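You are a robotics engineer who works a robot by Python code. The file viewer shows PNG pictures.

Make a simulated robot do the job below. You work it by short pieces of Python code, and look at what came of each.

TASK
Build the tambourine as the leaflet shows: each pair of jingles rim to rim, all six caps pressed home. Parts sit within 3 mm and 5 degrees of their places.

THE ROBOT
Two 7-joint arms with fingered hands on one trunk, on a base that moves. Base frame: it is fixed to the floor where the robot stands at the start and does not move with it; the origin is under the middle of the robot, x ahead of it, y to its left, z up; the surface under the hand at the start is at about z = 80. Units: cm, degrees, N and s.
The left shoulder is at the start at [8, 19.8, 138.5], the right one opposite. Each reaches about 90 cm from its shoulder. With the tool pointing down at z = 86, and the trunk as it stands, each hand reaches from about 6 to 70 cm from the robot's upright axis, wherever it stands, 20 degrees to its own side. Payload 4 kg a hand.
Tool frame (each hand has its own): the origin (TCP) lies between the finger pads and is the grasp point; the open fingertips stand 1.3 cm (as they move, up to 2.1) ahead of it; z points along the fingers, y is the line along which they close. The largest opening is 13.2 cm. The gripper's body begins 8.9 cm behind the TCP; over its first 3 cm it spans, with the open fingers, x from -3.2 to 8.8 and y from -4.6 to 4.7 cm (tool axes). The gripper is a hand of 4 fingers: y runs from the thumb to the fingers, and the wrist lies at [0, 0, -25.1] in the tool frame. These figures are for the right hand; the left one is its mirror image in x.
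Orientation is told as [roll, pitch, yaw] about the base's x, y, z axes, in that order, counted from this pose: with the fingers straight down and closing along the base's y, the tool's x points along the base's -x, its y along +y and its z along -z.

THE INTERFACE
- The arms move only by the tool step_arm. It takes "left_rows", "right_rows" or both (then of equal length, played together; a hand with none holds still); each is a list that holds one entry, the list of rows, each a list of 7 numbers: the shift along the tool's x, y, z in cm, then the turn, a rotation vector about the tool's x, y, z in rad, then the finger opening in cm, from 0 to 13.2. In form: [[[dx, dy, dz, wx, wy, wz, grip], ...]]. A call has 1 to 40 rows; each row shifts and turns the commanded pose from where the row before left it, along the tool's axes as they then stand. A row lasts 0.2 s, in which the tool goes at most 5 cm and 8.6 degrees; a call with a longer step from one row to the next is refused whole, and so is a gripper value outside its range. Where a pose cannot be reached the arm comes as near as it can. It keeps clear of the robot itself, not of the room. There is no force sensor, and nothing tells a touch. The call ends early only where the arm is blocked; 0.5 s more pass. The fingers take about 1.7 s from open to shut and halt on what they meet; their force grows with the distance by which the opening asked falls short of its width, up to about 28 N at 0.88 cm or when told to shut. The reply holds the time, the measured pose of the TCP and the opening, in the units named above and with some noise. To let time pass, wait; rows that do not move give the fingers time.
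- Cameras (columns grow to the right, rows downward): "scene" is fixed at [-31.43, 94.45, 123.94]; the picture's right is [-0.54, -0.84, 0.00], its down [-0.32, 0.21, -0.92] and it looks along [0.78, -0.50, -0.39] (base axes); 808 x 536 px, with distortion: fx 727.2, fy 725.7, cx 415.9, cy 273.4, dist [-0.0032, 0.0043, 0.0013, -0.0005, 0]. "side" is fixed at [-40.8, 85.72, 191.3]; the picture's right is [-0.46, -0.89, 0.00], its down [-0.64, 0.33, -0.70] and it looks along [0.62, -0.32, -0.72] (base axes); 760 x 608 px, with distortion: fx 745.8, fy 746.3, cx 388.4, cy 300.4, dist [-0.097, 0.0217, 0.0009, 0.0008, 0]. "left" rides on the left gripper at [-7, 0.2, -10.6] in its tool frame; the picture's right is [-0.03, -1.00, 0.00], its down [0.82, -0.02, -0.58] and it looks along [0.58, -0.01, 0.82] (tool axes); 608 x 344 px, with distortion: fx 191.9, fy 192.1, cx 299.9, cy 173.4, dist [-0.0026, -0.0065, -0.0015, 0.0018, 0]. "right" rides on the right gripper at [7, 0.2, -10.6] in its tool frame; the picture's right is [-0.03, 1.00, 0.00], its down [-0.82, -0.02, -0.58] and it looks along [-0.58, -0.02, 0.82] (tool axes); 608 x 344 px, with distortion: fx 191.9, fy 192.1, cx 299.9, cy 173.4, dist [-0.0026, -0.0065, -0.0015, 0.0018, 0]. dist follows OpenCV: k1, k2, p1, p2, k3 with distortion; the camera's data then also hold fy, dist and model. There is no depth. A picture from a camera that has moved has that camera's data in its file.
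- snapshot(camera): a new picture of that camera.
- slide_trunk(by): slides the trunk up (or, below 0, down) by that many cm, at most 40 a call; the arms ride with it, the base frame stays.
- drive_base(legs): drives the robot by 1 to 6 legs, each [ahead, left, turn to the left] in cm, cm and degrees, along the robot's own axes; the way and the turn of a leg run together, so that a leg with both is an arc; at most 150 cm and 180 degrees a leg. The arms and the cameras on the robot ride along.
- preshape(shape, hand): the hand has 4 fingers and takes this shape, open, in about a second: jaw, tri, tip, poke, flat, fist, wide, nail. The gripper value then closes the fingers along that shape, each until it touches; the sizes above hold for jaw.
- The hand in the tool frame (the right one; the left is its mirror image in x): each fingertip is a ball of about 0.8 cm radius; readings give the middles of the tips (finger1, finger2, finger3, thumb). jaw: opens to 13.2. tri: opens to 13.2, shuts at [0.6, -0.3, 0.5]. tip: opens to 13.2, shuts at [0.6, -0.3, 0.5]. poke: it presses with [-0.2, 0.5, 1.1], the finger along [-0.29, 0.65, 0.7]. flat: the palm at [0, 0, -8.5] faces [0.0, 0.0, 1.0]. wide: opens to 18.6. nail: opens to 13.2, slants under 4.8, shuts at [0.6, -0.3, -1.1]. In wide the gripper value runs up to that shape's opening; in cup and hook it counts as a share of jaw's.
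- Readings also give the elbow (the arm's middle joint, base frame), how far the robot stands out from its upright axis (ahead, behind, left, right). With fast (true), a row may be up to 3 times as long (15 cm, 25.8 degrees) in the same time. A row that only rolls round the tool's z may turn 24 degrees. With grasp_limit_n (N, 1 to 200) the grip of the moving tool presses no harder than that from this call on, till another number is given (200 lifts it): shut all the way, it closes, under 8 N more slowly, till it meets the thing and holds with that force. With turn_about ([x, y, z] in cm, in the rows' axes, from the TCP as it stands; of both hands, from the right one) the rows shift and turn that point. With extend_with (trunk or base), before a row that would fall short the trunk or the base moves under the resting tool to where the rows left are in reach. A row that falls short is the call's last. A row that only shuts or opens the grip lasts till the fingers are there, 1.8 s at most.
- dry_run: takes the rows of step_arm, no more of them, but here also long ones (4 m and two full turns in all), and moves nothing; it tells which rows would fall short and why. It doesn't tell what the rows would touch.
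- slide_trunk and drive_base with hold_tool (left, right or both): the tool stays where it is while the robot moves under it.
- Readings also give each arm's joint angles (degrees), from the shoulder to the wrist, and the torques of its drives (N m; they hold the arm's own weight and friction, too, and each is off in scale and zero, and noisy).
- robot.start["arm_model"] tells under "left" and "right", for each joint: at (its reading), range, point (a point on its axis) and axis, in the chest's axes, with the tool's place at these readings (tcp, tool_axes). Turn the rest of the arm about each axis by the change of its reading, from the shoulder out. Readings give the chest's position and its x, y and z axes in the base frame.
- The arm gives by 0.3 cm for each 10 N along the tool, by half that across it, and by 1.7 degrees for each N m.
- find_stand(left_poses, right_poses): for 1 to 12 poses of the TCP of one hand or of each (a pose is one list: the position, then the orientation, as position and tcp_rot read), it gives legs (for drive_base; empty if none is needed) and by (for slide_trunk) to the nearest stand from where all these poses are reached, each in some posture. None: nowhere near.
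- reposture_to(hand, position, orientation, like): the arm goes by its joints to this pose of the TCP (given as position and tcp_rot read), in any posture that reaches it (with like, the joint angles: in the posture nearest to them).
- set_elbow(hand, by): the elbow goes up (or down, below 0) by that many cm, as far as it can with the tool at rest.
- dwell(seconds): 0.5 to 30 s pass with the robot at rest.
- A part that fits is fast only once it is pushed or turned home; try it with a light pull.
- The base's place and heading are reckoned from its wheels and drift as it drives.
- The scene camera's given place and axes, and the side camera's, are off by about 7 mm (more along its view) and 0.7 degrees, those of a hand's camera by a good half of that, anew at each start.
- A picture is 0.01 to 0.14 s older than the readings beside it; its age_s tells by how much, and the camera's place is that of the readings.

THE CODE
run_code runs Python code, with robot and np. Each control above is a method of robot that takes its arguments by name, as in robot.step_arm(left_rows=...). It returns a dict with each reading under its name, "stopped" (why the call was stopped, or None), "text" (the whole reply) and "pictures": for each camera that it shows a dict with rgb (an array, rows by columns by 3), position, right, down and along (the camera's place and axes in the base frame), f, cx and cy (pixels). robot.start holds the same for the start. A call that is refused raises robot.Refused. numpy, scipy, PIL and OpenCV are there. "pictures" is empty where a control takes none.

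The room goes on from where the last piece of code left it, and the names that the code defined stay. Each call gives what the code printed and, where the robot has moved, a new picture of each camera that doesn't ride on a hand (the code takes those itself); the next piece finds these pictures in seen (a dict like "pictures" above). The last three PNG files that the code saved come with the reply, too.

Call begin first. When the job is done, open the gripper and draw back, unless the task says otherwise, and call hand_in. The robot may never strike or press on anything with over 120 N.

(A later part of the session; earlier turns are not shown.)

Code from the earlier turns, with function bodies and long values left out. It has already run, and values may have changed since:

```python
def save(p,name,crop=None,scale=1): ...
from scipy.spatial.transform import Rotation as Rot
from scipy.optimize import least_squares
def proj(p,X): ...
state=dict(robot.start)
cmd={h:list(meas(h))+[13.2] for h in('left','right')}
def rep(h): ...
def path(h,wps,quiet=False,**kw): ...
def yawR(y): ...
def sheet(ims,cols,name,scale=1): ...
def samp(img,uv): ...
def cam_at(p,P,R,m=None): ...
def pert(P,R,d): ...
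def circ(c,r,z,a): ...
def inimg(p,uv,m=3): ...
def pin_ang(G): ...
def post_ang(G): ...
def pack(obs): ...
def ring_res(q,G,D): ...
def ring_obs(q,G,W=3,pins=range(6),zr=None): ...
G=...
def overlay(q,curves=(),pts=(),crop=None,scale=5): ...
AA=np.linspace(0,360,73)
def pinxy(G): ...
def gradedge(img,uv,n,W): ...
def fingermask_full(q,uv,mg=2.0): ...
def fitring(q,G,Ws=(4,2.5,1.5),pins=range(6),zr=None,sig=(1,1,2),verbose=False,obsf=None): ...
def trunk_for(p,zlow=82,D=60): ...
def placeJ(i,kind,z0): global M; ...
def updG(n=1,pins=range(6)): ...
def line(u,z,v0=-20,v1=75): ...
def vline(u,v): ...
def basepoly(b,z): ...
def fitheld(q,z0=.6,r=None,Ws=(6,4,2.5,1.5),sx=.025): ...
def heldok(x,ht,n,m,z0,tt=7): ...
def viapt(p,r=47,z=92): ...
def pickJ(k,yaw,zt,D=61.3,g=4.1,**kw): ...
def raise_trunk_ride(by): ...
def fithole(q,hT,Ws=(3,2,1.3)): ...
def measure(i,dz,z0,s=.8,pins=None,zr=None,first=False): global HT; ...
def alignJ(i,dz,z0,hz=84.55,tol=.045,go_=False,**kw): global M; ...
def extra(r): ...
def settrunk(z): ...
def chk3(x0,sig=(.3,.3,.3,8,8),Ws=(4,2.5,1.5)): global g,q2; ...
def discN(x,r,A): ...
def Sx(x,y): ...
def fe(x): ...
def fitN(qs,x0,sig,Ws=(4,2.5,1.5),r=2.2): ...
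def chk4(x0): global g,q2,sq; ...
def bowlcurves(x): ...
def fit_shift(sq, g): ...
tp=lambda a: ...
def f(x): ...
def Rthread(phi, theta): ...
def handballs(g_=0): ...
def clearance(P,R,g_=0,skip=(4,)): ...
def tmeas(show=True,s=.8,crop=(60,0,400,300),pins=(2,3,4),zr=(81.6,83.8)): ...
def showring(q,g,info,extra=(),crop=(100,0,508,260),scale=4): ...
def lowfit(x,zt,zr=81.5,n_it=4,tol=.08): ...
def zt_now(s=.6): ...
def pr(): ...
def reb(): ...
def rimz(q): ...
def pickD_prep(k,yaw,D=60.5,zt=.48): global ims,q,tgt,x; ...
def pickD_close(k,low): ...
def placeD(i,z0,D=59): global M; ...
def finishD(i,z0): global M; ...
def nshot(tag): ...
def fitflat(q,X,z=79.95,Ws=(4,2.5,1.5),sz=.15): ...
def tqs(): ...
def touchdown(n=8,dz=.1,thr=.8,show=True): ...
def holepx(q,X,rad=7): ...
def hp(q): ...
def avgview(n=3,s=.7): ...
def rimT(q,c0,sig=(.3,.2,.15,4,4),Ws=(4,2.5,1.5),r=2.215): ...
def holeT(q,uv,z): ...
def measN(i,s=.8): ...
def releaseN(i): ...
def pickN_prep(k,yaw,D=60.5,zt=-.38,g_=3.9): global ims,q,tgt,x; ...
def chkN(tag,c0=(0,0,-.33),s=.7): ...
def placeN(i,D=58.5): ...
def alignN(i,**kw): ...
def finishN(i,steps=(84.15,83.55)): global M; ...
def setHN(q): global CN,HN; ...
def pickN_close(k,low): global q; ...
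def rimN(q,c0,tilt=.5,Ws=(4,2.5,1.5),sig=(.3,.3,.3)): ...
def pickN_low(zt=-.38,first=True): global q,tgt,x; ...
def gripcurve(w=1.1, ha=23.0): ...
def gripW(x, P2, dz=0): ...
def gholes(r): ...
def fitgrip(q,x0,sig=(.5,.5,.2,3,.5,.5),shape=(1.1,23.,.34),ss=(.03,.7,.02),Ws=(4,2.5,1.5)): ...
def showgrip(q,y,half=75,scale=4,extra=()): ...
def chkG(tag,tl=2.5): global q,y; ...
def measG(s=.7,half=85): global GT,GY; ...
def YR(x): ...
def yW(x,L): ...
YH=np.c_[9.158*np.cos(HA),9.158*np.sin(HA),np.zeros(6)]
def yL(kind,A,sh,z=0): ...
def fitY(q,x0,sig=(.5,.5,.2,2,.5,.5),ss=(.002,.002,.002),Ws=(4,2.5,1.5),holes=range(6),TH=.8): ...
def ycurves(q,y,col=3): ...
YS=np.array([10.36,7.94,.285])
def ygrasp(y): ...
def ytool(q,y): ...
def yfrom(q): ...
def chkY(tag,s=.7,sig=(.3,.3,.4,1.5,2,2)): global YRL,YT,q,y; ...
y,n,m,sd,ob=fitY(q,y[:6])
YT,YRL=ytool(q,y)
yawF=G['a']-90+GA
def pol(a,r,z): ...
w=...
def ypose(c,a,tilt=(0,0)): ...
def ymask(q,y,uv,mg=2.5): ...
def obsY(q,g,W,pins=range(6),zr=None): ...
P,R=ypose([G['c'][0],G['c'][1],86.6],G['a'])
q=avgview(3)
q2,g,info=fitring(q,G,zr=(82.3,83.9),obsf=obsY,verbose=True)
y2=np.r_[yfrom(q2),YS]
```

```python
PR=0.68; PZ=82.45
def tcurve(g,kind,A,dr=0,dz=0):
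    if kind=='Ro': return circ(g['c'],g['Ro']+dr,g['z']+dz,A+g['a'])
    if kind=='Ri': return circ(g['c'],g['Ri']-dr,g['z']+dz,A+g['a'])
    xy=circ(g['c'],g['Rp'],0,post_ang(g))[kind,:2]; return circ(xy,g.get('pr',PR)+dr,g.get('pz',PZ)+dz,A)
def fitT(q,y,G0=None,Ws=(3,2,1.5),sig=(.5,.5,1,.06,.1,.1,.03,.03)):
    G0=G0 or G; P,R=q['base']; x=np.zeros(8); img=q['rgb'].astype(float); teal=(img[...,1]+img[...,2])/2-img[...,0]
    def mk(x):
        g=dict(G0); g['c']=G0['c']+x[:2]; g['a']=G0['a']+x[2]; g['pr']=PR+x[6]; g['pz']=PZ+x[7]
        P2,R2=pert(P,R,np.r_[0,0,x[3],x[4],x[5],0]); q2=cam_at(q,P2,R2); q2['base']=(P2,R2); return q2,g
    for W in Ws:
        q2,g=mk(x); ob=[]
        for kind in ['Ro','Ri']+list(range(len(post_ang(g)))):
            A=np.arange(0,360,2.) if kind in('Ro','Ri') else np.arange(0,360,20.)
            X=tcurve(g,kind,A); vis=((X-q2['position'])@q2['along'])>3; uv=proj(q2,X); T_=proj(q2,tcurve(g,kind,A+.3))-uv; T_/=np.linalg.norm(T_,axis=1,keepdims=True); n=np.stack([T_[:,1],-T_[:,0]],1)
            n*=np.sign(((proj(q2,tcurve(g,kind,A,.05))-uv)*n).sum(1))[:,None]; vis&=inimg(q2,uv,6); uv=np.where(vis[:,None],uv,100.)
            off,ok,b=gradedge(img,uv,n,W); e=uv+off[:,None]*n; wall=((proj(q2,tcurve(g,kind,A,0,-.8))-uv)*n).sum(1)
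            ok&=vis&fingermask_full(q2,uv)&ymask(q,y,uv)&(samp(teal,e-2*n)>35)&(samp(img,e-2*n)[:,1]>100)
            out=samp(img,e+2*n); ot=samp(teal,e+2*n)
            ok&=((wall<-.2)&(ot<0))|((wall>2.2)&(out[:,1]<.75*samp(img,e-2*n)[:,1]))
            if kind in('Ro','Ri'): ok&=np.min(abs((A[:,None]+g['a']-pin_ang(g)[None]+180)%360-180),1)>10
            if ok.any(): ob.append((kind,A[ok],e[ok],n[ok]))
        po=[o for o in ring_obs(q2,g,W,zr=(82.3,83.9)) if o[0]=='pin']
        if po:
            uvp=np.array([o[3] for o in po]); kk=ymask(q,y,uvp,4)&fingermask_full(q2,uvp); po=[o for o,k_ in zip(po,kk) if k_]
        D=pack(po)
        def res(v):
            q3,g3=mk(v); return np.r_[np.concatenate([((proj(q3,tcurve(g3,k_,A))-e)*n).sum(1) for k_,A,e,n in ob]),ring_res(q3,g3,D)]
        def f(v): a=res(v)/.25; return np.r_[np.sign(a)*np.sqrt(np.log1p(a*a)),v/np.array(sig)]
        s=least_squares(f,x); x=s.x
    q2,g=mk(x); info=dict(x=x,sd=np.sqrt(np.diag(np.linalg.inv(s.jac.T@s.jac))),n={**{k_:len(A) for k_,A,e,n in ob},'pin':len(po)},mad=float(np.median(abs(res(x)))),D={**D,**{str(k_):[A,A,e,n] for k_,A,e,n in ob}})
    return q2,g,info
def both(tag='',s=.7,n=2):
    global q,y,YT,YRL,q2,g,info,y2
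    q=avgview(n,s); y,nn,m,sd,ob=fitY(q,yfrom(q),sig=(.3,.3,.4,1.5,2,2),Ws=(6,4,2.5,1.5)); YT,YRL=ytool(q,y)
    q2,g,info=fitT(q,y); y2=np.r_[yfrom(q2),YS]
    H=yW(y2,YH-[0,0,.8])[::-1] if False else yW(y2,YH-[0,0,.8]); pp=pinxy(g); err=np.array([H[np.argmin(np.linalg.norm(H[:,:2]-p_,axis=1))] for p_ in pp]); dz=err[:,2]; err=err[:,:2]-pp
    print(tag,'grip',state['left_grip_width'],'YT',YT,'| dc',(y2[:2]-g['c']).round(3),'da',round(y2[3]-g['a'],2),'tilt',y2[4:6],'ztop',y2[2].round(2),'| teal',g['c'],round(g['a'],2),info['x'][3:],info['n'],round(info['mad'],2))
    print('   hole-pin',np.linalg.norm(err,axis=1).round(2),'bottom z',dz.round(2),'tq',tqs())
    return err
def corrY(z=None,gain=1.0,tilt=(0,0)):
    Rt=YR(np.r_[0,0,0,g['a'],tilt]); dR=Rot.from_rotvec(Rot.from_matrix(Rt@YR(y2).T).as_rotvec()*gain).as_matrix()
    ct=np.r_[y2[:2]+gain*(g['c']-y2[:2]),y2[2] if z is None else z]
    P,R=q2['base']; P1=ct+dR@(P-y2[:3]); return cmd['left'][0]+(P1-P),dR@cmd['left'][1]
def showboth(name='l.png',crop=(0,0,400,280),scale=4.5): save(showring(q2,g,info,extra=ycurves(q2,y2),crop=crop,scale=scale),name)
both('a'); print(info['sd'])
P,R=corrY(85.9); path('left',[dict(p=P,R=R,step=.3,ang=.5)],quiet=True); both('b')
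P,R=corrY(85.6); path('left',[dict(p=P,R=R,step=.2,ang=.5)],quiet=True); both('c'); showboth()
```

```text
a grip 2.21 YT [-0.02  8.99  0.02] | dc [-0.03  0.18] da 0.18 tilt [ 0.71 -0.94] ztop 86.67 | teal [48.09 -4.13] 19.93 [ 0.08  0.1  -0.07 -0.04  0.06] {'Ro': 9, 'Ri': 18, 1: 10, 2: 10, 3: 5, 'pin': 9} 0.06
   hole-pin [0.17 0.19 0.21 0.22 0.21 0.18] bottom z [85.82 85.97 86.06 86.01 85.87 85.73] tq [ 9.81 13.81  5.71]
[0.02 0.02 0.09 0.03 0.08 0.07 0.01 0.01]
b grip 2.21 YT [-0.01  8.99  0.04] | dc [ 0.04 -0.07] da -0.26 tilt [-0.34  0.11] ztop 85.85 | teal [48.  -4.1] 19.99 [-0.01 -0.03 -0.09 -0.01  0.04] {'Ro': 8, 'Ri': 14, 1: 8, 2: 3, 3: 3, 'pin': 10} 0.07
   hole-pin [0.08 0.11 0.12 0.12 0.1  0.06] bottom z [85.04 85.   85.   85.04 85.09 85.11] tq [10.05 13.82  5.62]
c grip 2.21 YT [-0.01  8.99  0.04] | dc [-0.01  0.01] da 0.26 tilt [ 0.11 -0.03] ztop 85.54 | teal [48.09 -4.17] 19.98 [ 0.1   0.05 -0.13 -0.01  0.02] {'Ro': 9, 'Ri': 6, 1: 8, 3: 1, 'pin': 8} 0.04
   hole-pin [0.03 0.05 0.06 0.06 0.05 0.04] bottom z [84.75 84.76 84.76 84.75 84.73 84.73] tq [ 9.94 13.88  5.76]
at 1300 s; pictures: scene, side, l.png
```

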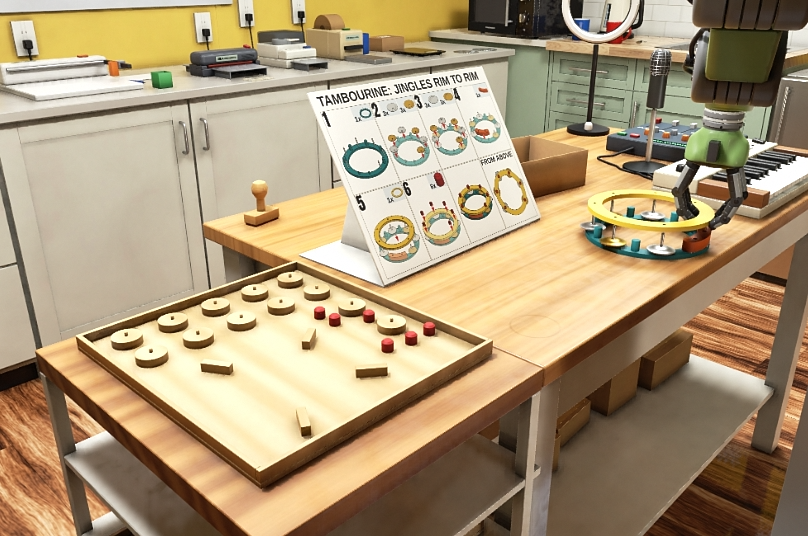

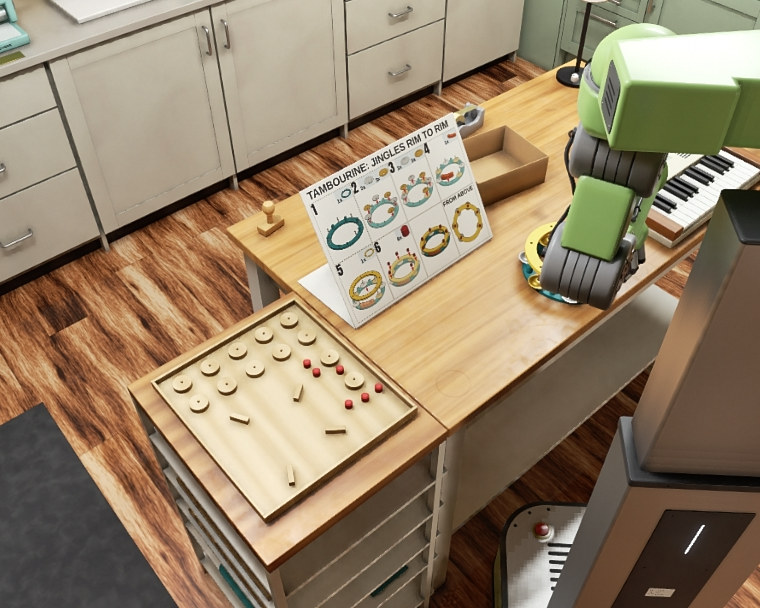

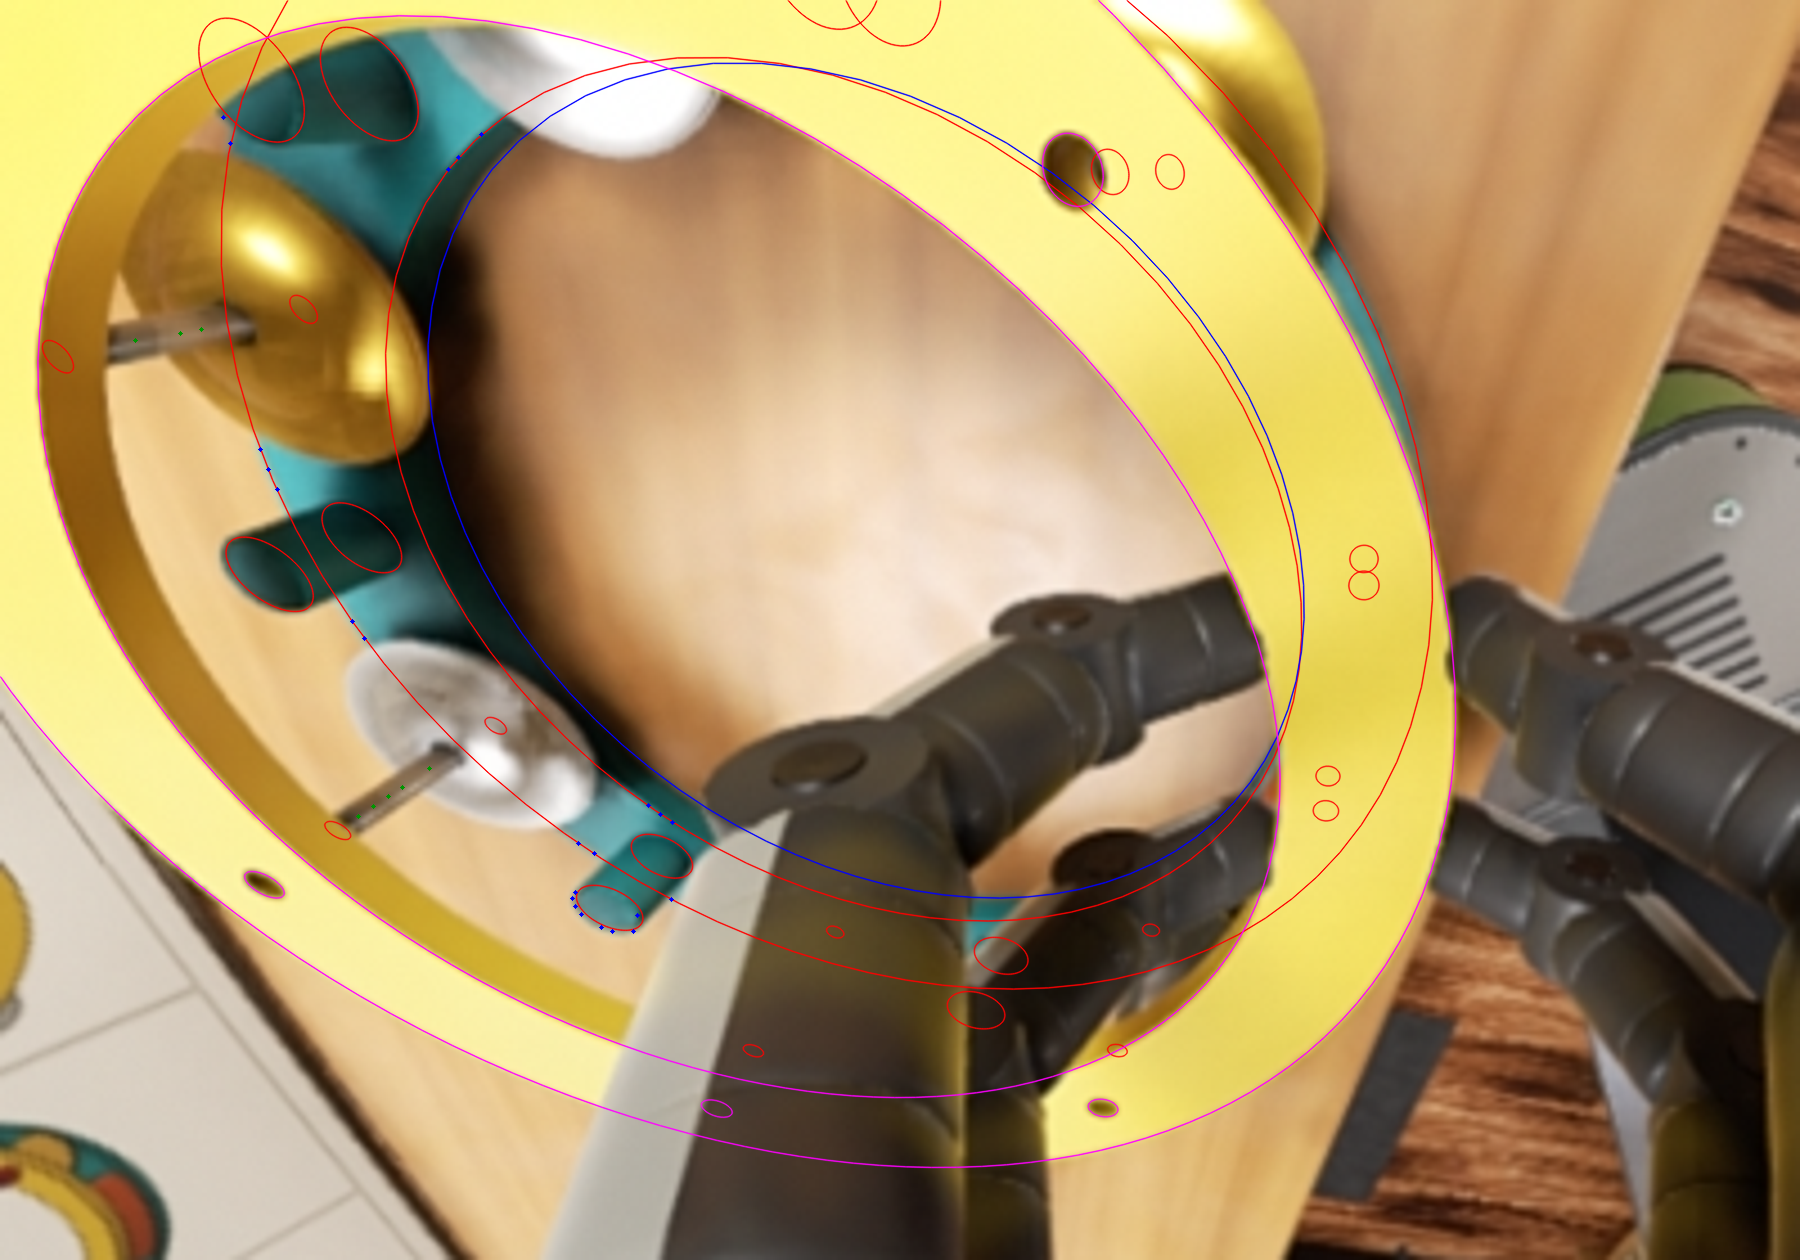

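```python
P,R=corrY(85.2,gain=.5); path('left',[dict(p=P,R=R,step=.2,ang=.5)],quiet=True); e=both('d',s=.5)
Y0=YT.copy(); T0=tqs()
if np.linalg.norm(e,axis=1).max()<.09:
    for k in range(4):
        P,R=corrY(y2[2]-.18,gain=.3 if k==0 else 0); path('left',[dict(p=P,R=R,step=.2,ang=.5)],quiet=True); e=both('e%d'%k,s=.5)
        if YT[2]-Y0[2]<-.12 or (tqs()-T0)[1:].sum()<-1.5: break
showboth()
```

```text
d grip 2.21 YT [-0.01  8.99  0.04] | dc [-0.1  -0.02] da 0.07 tilt [ 0.1 -0. ] ztop 85.31 | teal [48.14 -4.13] 20.2 [ 0.04  0.01 -0.12  0.01  0.02] {'Ro': 7, 'Ri': 11, 1: 1, 'pin': 6} 0.08
   hole-pin [0.11 0.11 0.11 0.1  0.09 0.09] bottom z [84.52 84.53 84.52 84.51 84.5  84.5 ] tq [ 9.93 13.87  5.72]
at 1301 s; pictures: scene, side, l.png
```

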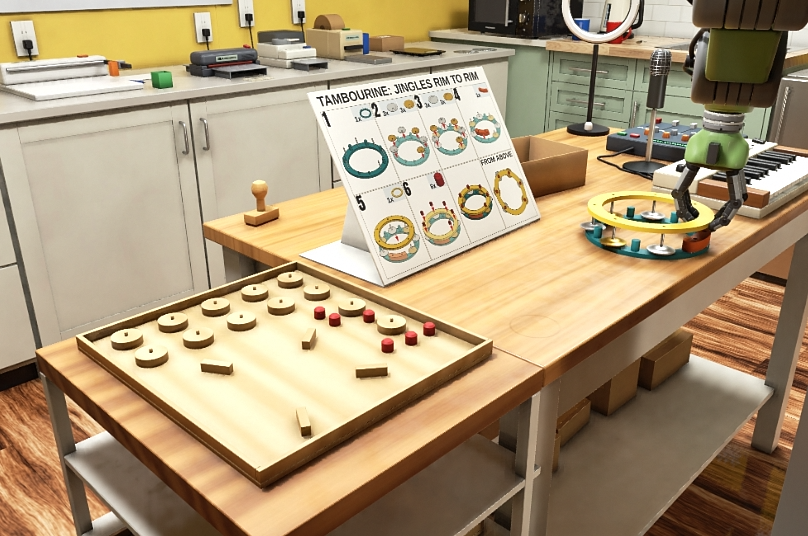

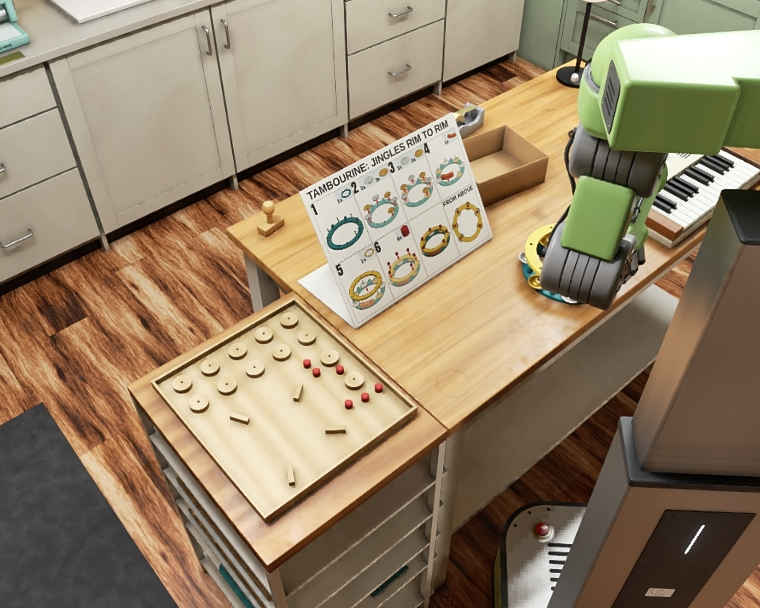

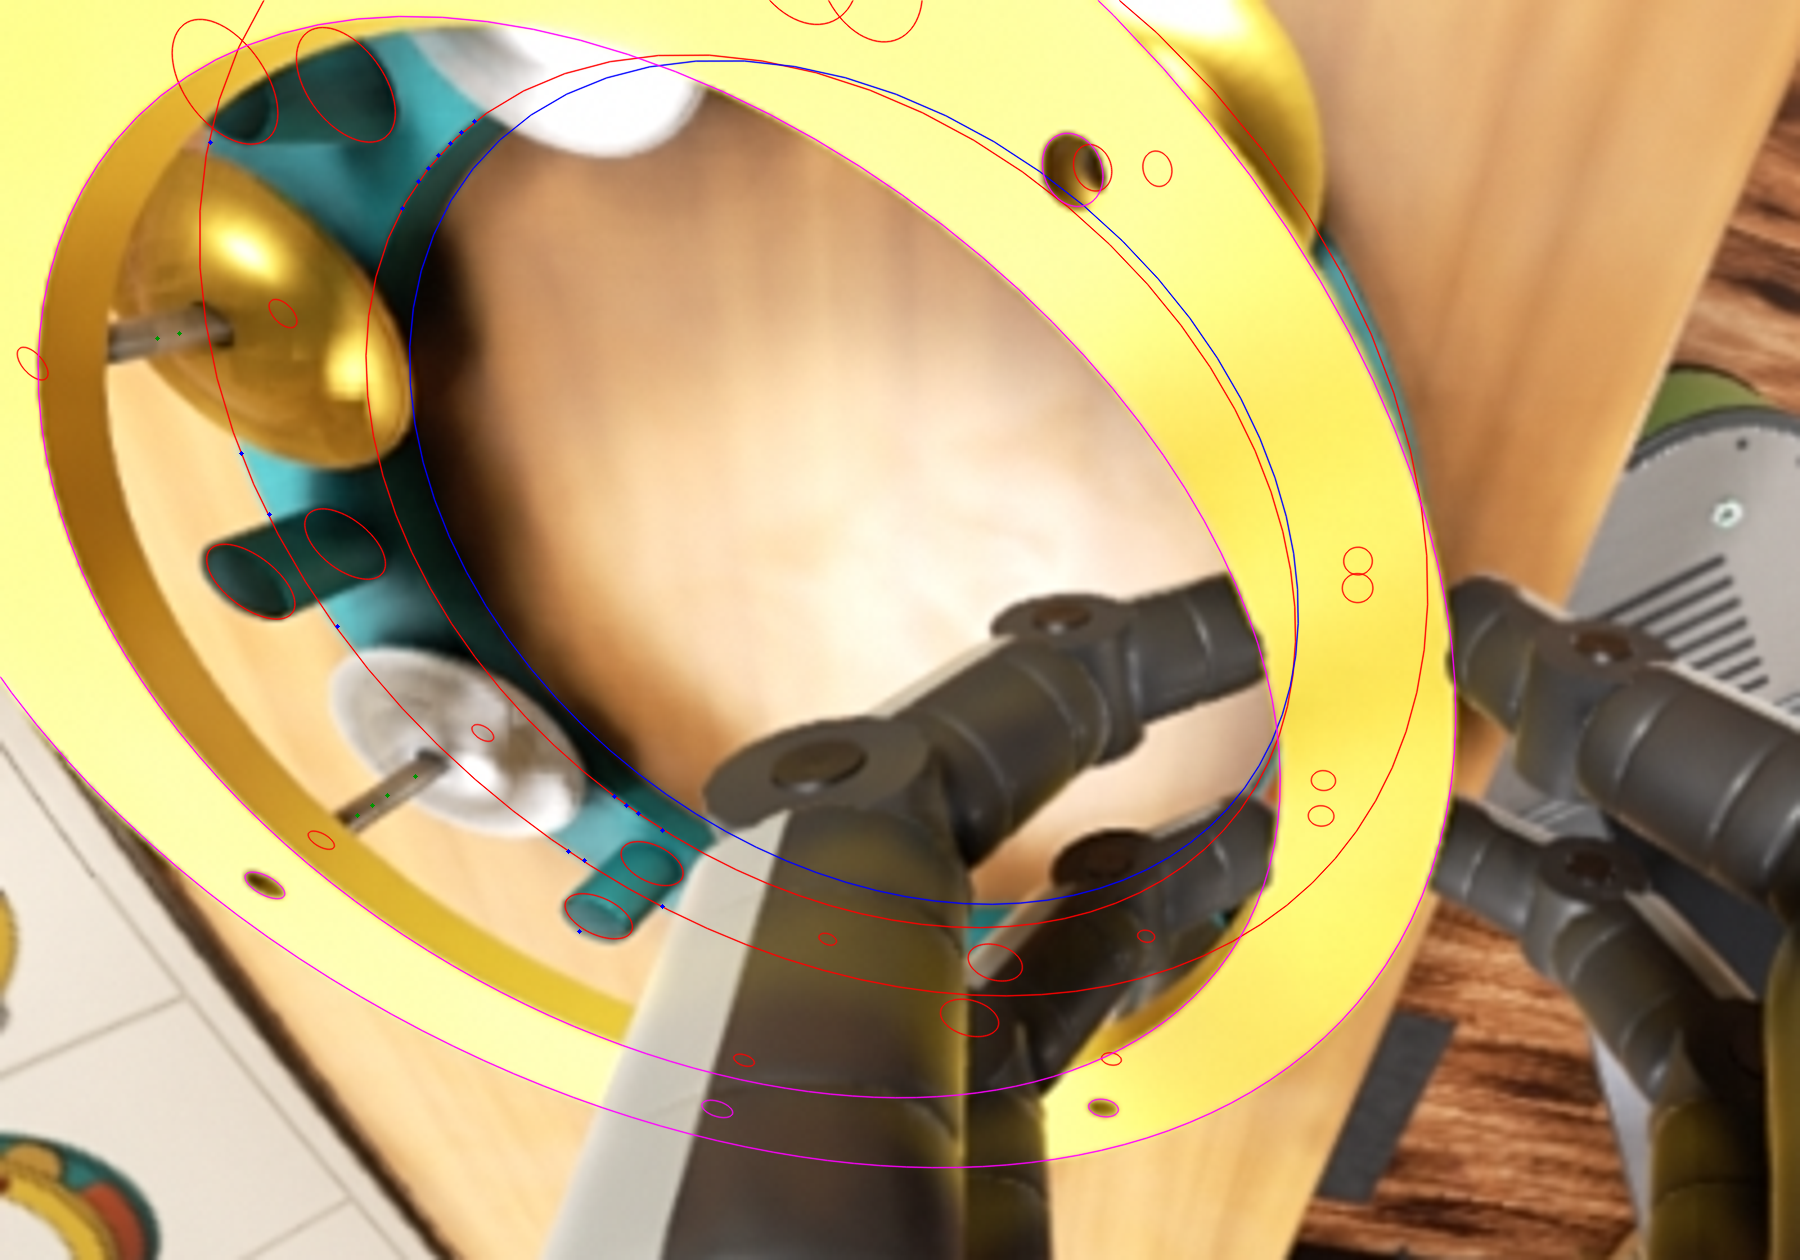

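```python
def cylside(q,xy,r,zs,sg):
    d=xy-q['position'][:2]; L=np.linalg.norm(d); d=d/L; t=np.array([-d[1],d[0]]); al=r/L
    p=xy+r*(sg*np.sqrt(max(1-al*al,0))*t-al*d); return np.c_[np.tile(p,(len(zs),1)),zs]
def tcurve2(q,g,kind,A,dr=0,dz=0):
    if kind in('Ro','Ri'): return tcurve(g,kind,A,dr,dz)
    k,i=kind[0],kind[1]
    if k=='top': return tcurve(g,i,A,dr,dz)
    if k=='ps': return cylside(q,circ(g['c'],g['Rp'],0,post_ang(g))[i,:2],g['pr']+dr,A,kind[2])
    if k=='pin': return cylside(q,pinxy(g)[i],g['rp']+dr,A,kind[2])
def fitT(q,y,G0=None,Ws=(3,2,1.5),sig=(.5,.5,1,.06,.1,.1,.02,.02,.03),use=None):
    G0=G0 or G; P,R=q['base']; x=np.zeros(9); img=q['rgb'].astype(float); teal=(img[...,1]+img[...,2])/2-img[...,0]
    def mk(x):
        g=dict(G0); g['c']=G0['c']+x[:2]; g['a']=G0['a']+x[2]; g['pr']=PR+x[6]; g['pz']=PZ+x[7]; g['rp']=.23+x[8]
        P2,R2=pert(P,R,np.r_[0,0,x[3],x[4],x[5],0]); q2=cam_at(q,P2,R2); q2['base']=(P2,R2); return q2,g
    kinds=['Ro','Ri']+[('top',i) for i in range(5)]+[('ps',i,s) for i in range(5) for s in(1,-1)]+[('pin',i,s) for i in range(6) for s in(1,-1)]
    for W in Ws:
        q2,g=mk(x); ob=[]
        for kind in kinds:
            k=kind if isinstance(kind,str) else kind[0]
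            A={'Ro':np.arange(0,360,1.5),'Ri':np.arange(0,360,1.5),'top':np.arange(0,360,15.),'ps':np.arange(81,82.4,.2),'pin':np.arange(82.2,84,.15)}[k]
            X=tcurve2(q2,g,kind,A); vis=((X-q2['position'])@q2['along'])>3; uv=proj(q2,X); T_=proj(q2,tcurve2(q2,g,kind,A+(.3 if k in('Ro','Ri','top') else .02)))-uv; L=np.linalg.norm(T_,axis=1,keepdims=True); T_/=L; n=np.stack([T_[:,1],-T_[:,0]],1)
            n*=np.sign(((proj(q2,tcurve2(q2,g,kind,A,.05))-uv)*n).sum(1))[:,None]; vis&=inimg(q2,uv,6); uv=np.where(vis[:,None],uv,100.)
            off,ok,b=gradedge(img,uv,n,W if k!='pin' else min(W,1.8)); e=uv+off[:,None]*n
            ok&=vis&fingermask_full(q2,uv)&ymask(q,y,uv,2.0)
            it,ot=samp(teal,e-1.8*n),samp(teal,e+2*n); ins,out=samp(img,e-1.8*n),samp(img,e+2*n)
            if k in('Ro','Ri','top'):
                wall=((proj(q2,tcurve2(q2,g,kind,A,0,-.8))-uv)*n).sum(1); wood=(ot<-35)&(out[:,0]>110)
                ok&=(it>12)&(((wall<-.2)&wood)|((wall>2.2)&(ins[:,1]>120)&(out[:,1]<.6*ins[:,1])))
                if k!='top': ok&=np.min(abs((A[:,None]+g['a']-pin_ang(g)[None]+180)%360-180),1)>8
            elif k=='ps': ok&=(it>8)&(ot<-35)&(out[:,0]>150)
            else: ok&=(b>14)&(L[:,0]>.06)&(out[:,0]>170)&(ot<-25)
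            if ok.any(): ob.append((kind,A[ok],e[ok],n[ok]))
        def res(v):
            q3,g3=mk(v); return np.concatenate([((proj(q3,tcurve2(q3,g3,k_,A))-e)*n).sum(1) for k_,A,e,n in ob])
        def f(v): a=res(v)/.25; return np.r_[np.sign(a)*np.sqrt(np.log1p(a*a)),v/np.array(sig)]
        s=least_squares(f,x); x=s.x
    q2,g=mk(x); nn={}
    for k_,A,e,n in ob: k=k_ if isinstance(k_,str) else k_[0]; nn[k]=nn.get(k,0)+len(A)
    info=dict(x=x,sd=np.sqrt(np.diag(np.linalg.inv(s.jac.T@s.jac))),n=nn,mad=float(np.median(abs(res(x)))),D={str(k_):[A,A,e,n] for k_,A,e,n in ob})
    return q2,g,info
e=both('d2',s=.5,n=4); print(info['sd']); showboth()
def holezoom(i=2,half=16,scale=24):
    u=proj(q2,yW(y2,YH[i:i+1]))[0].astype(int); pp=pinxy(g); j=np.argmin(np.linalg.norm(pp-yW(y2,YH[i:i+1])[0,:2],axis=1))
    return overlay(q2,[(yW(y2,yL(i,AA,YS)),3),(yW(y2,yL(i,AA,YS,-.8)),2),(circ(pp[j],.22,84.15,AA),1)],crop=(u[0]-half,u[1]-half,u[0]+half,u[1]+half),scale=scale)
save(holezoom(),'h.png')
```

```text
d2 grip 2.21 YT [-0.01  8.99  0.04] | dc [-0.03  0.02] da 0.24 tilt [0.1  0.03] ztop 85.27 | teal [48.08 -4.17] 20.03 [ 0.    0.01 -0.09 -0.01  0.03  0.01] {'Ro': 9, 'Ri': 7, 'top': 16, 'ps': 12, 'pin': 18} 0.09
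   hole-pin [0.06 0.07 0.08 0.07 0.04 0.01] bottom z [84.48 84.48 84.47 84.46 84.45 84.45] tq [10.09 13.84  5.67]
[0.02 0.01 0.1  0.03 0.09 0.07 0.01 0.01 0.  ]
at 1301 s; pictures: scene, side, l.png, h.png
```

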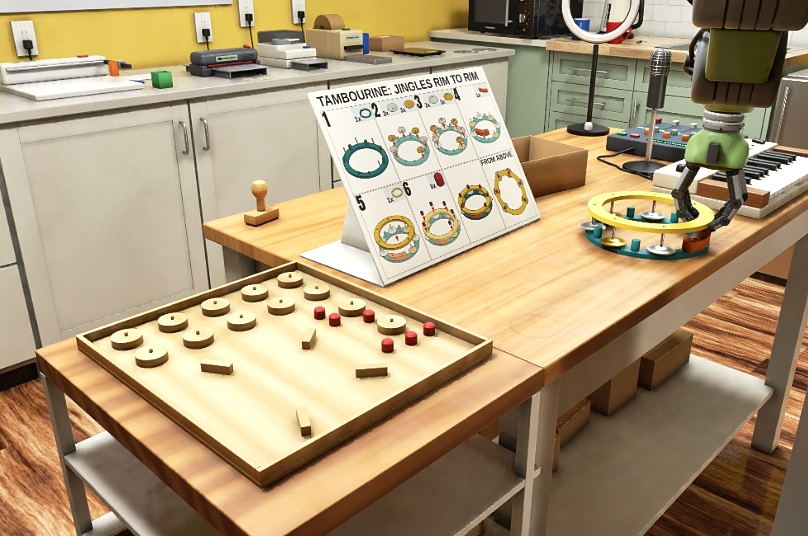

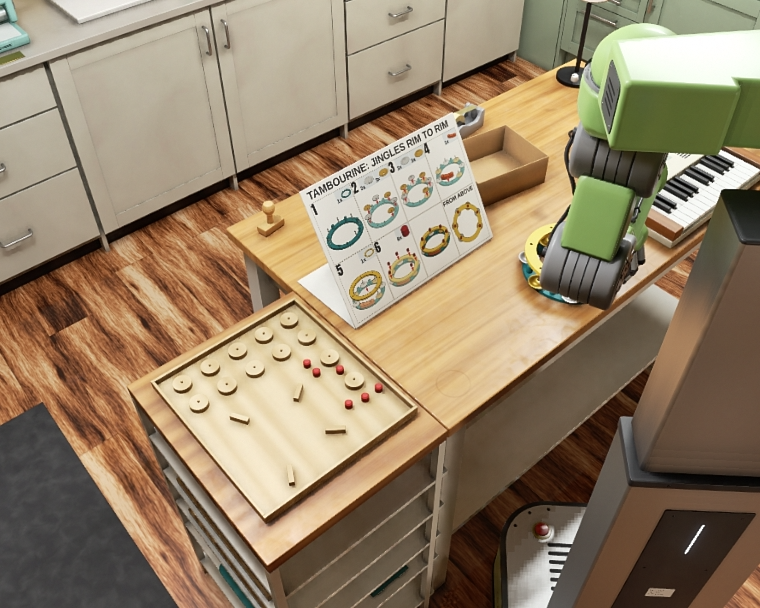

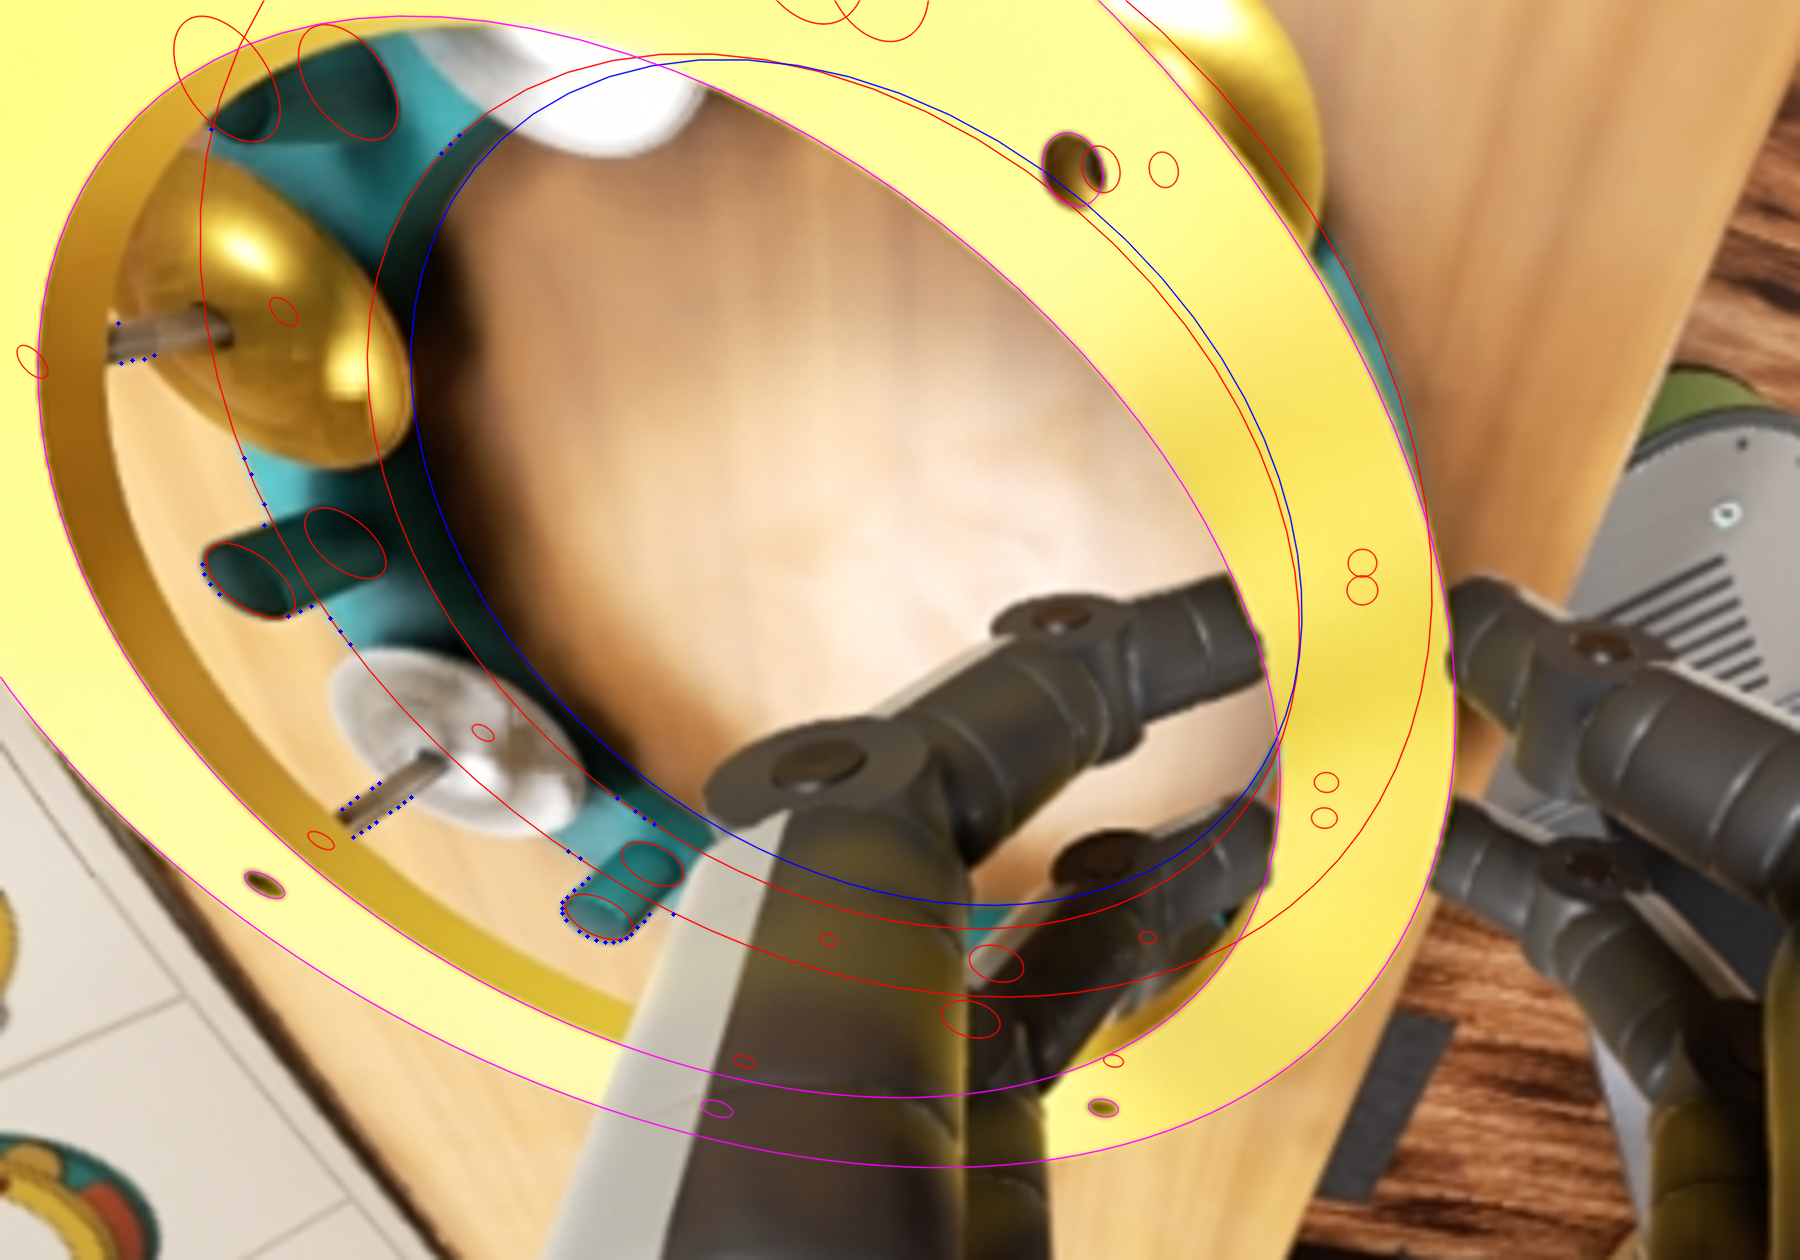

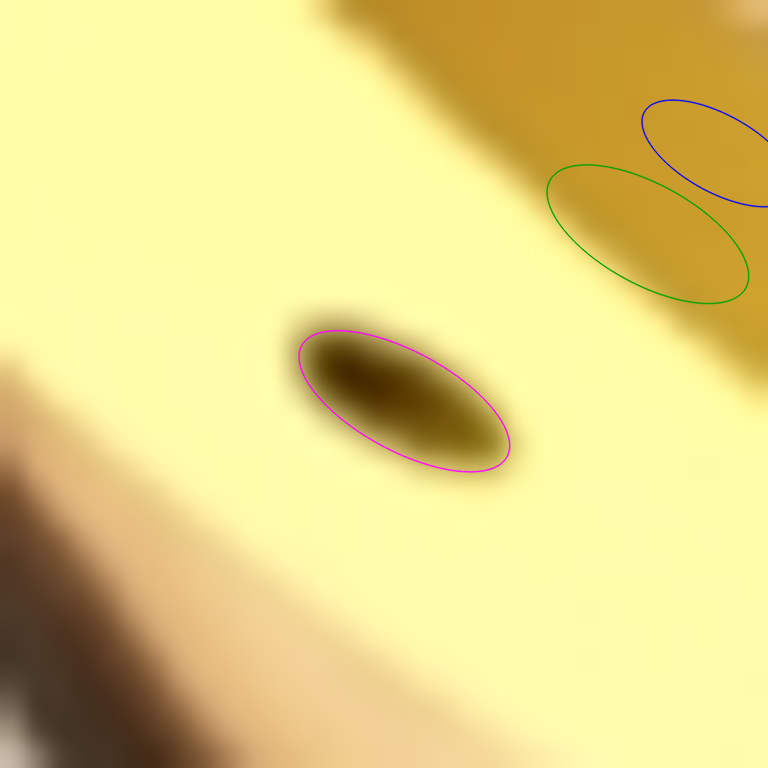

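```python
P,R=corrY(85.15,gain=.8); path('left',[dict(p=P,R=R,step=.2,ang=.5)],quiet=True); e=both('e',s=.5,n=3)
Y0=YT.copy(); T0=tqs(); hs=[holezoom(5,14,14)]
if np.linalg.norm(e,axis=1).max()<.09:
    for k in range(4):
        P,R=corrY(y2[2]-.18,gain=.3 if k==0 else 0); path('left',[dict(p=P,R=R,step=.2,ang=.5)],quiet=True); e=both('e%d'%k,s=.5); hs.append(holezoom(5,14,14))
        if YT[2]-Y0[2]<-.12 or (tqs()-T0)[1:].sum()<-1.5: break
showboth(); sheet(hs,3,'h.png')
```

```text
e grip 2.21 YT [-0.01  8.99  0.04] | dc [ 0.08 -0.09] da -0.27 tilt [0.12 0.08] ztop 85.14 | teal [48.16 -4.15] 20.0 [ 0.03  0.01 -0.09 -0.01  0.03 -0.  ] {'Ro': 9, 'Ri': 10, 'top': 12, 'ps': 9, 'pin': 14} 0.06
   hole-pin [0.11 0.15 0.16 0.15 0.12 0.08] bottom z [84.36 84.36 84.35 84.33 84.32 84.33] tq [10.05 13.79  5.63]
at 1302 s; pictures: scene, side, l.png, h.png
```

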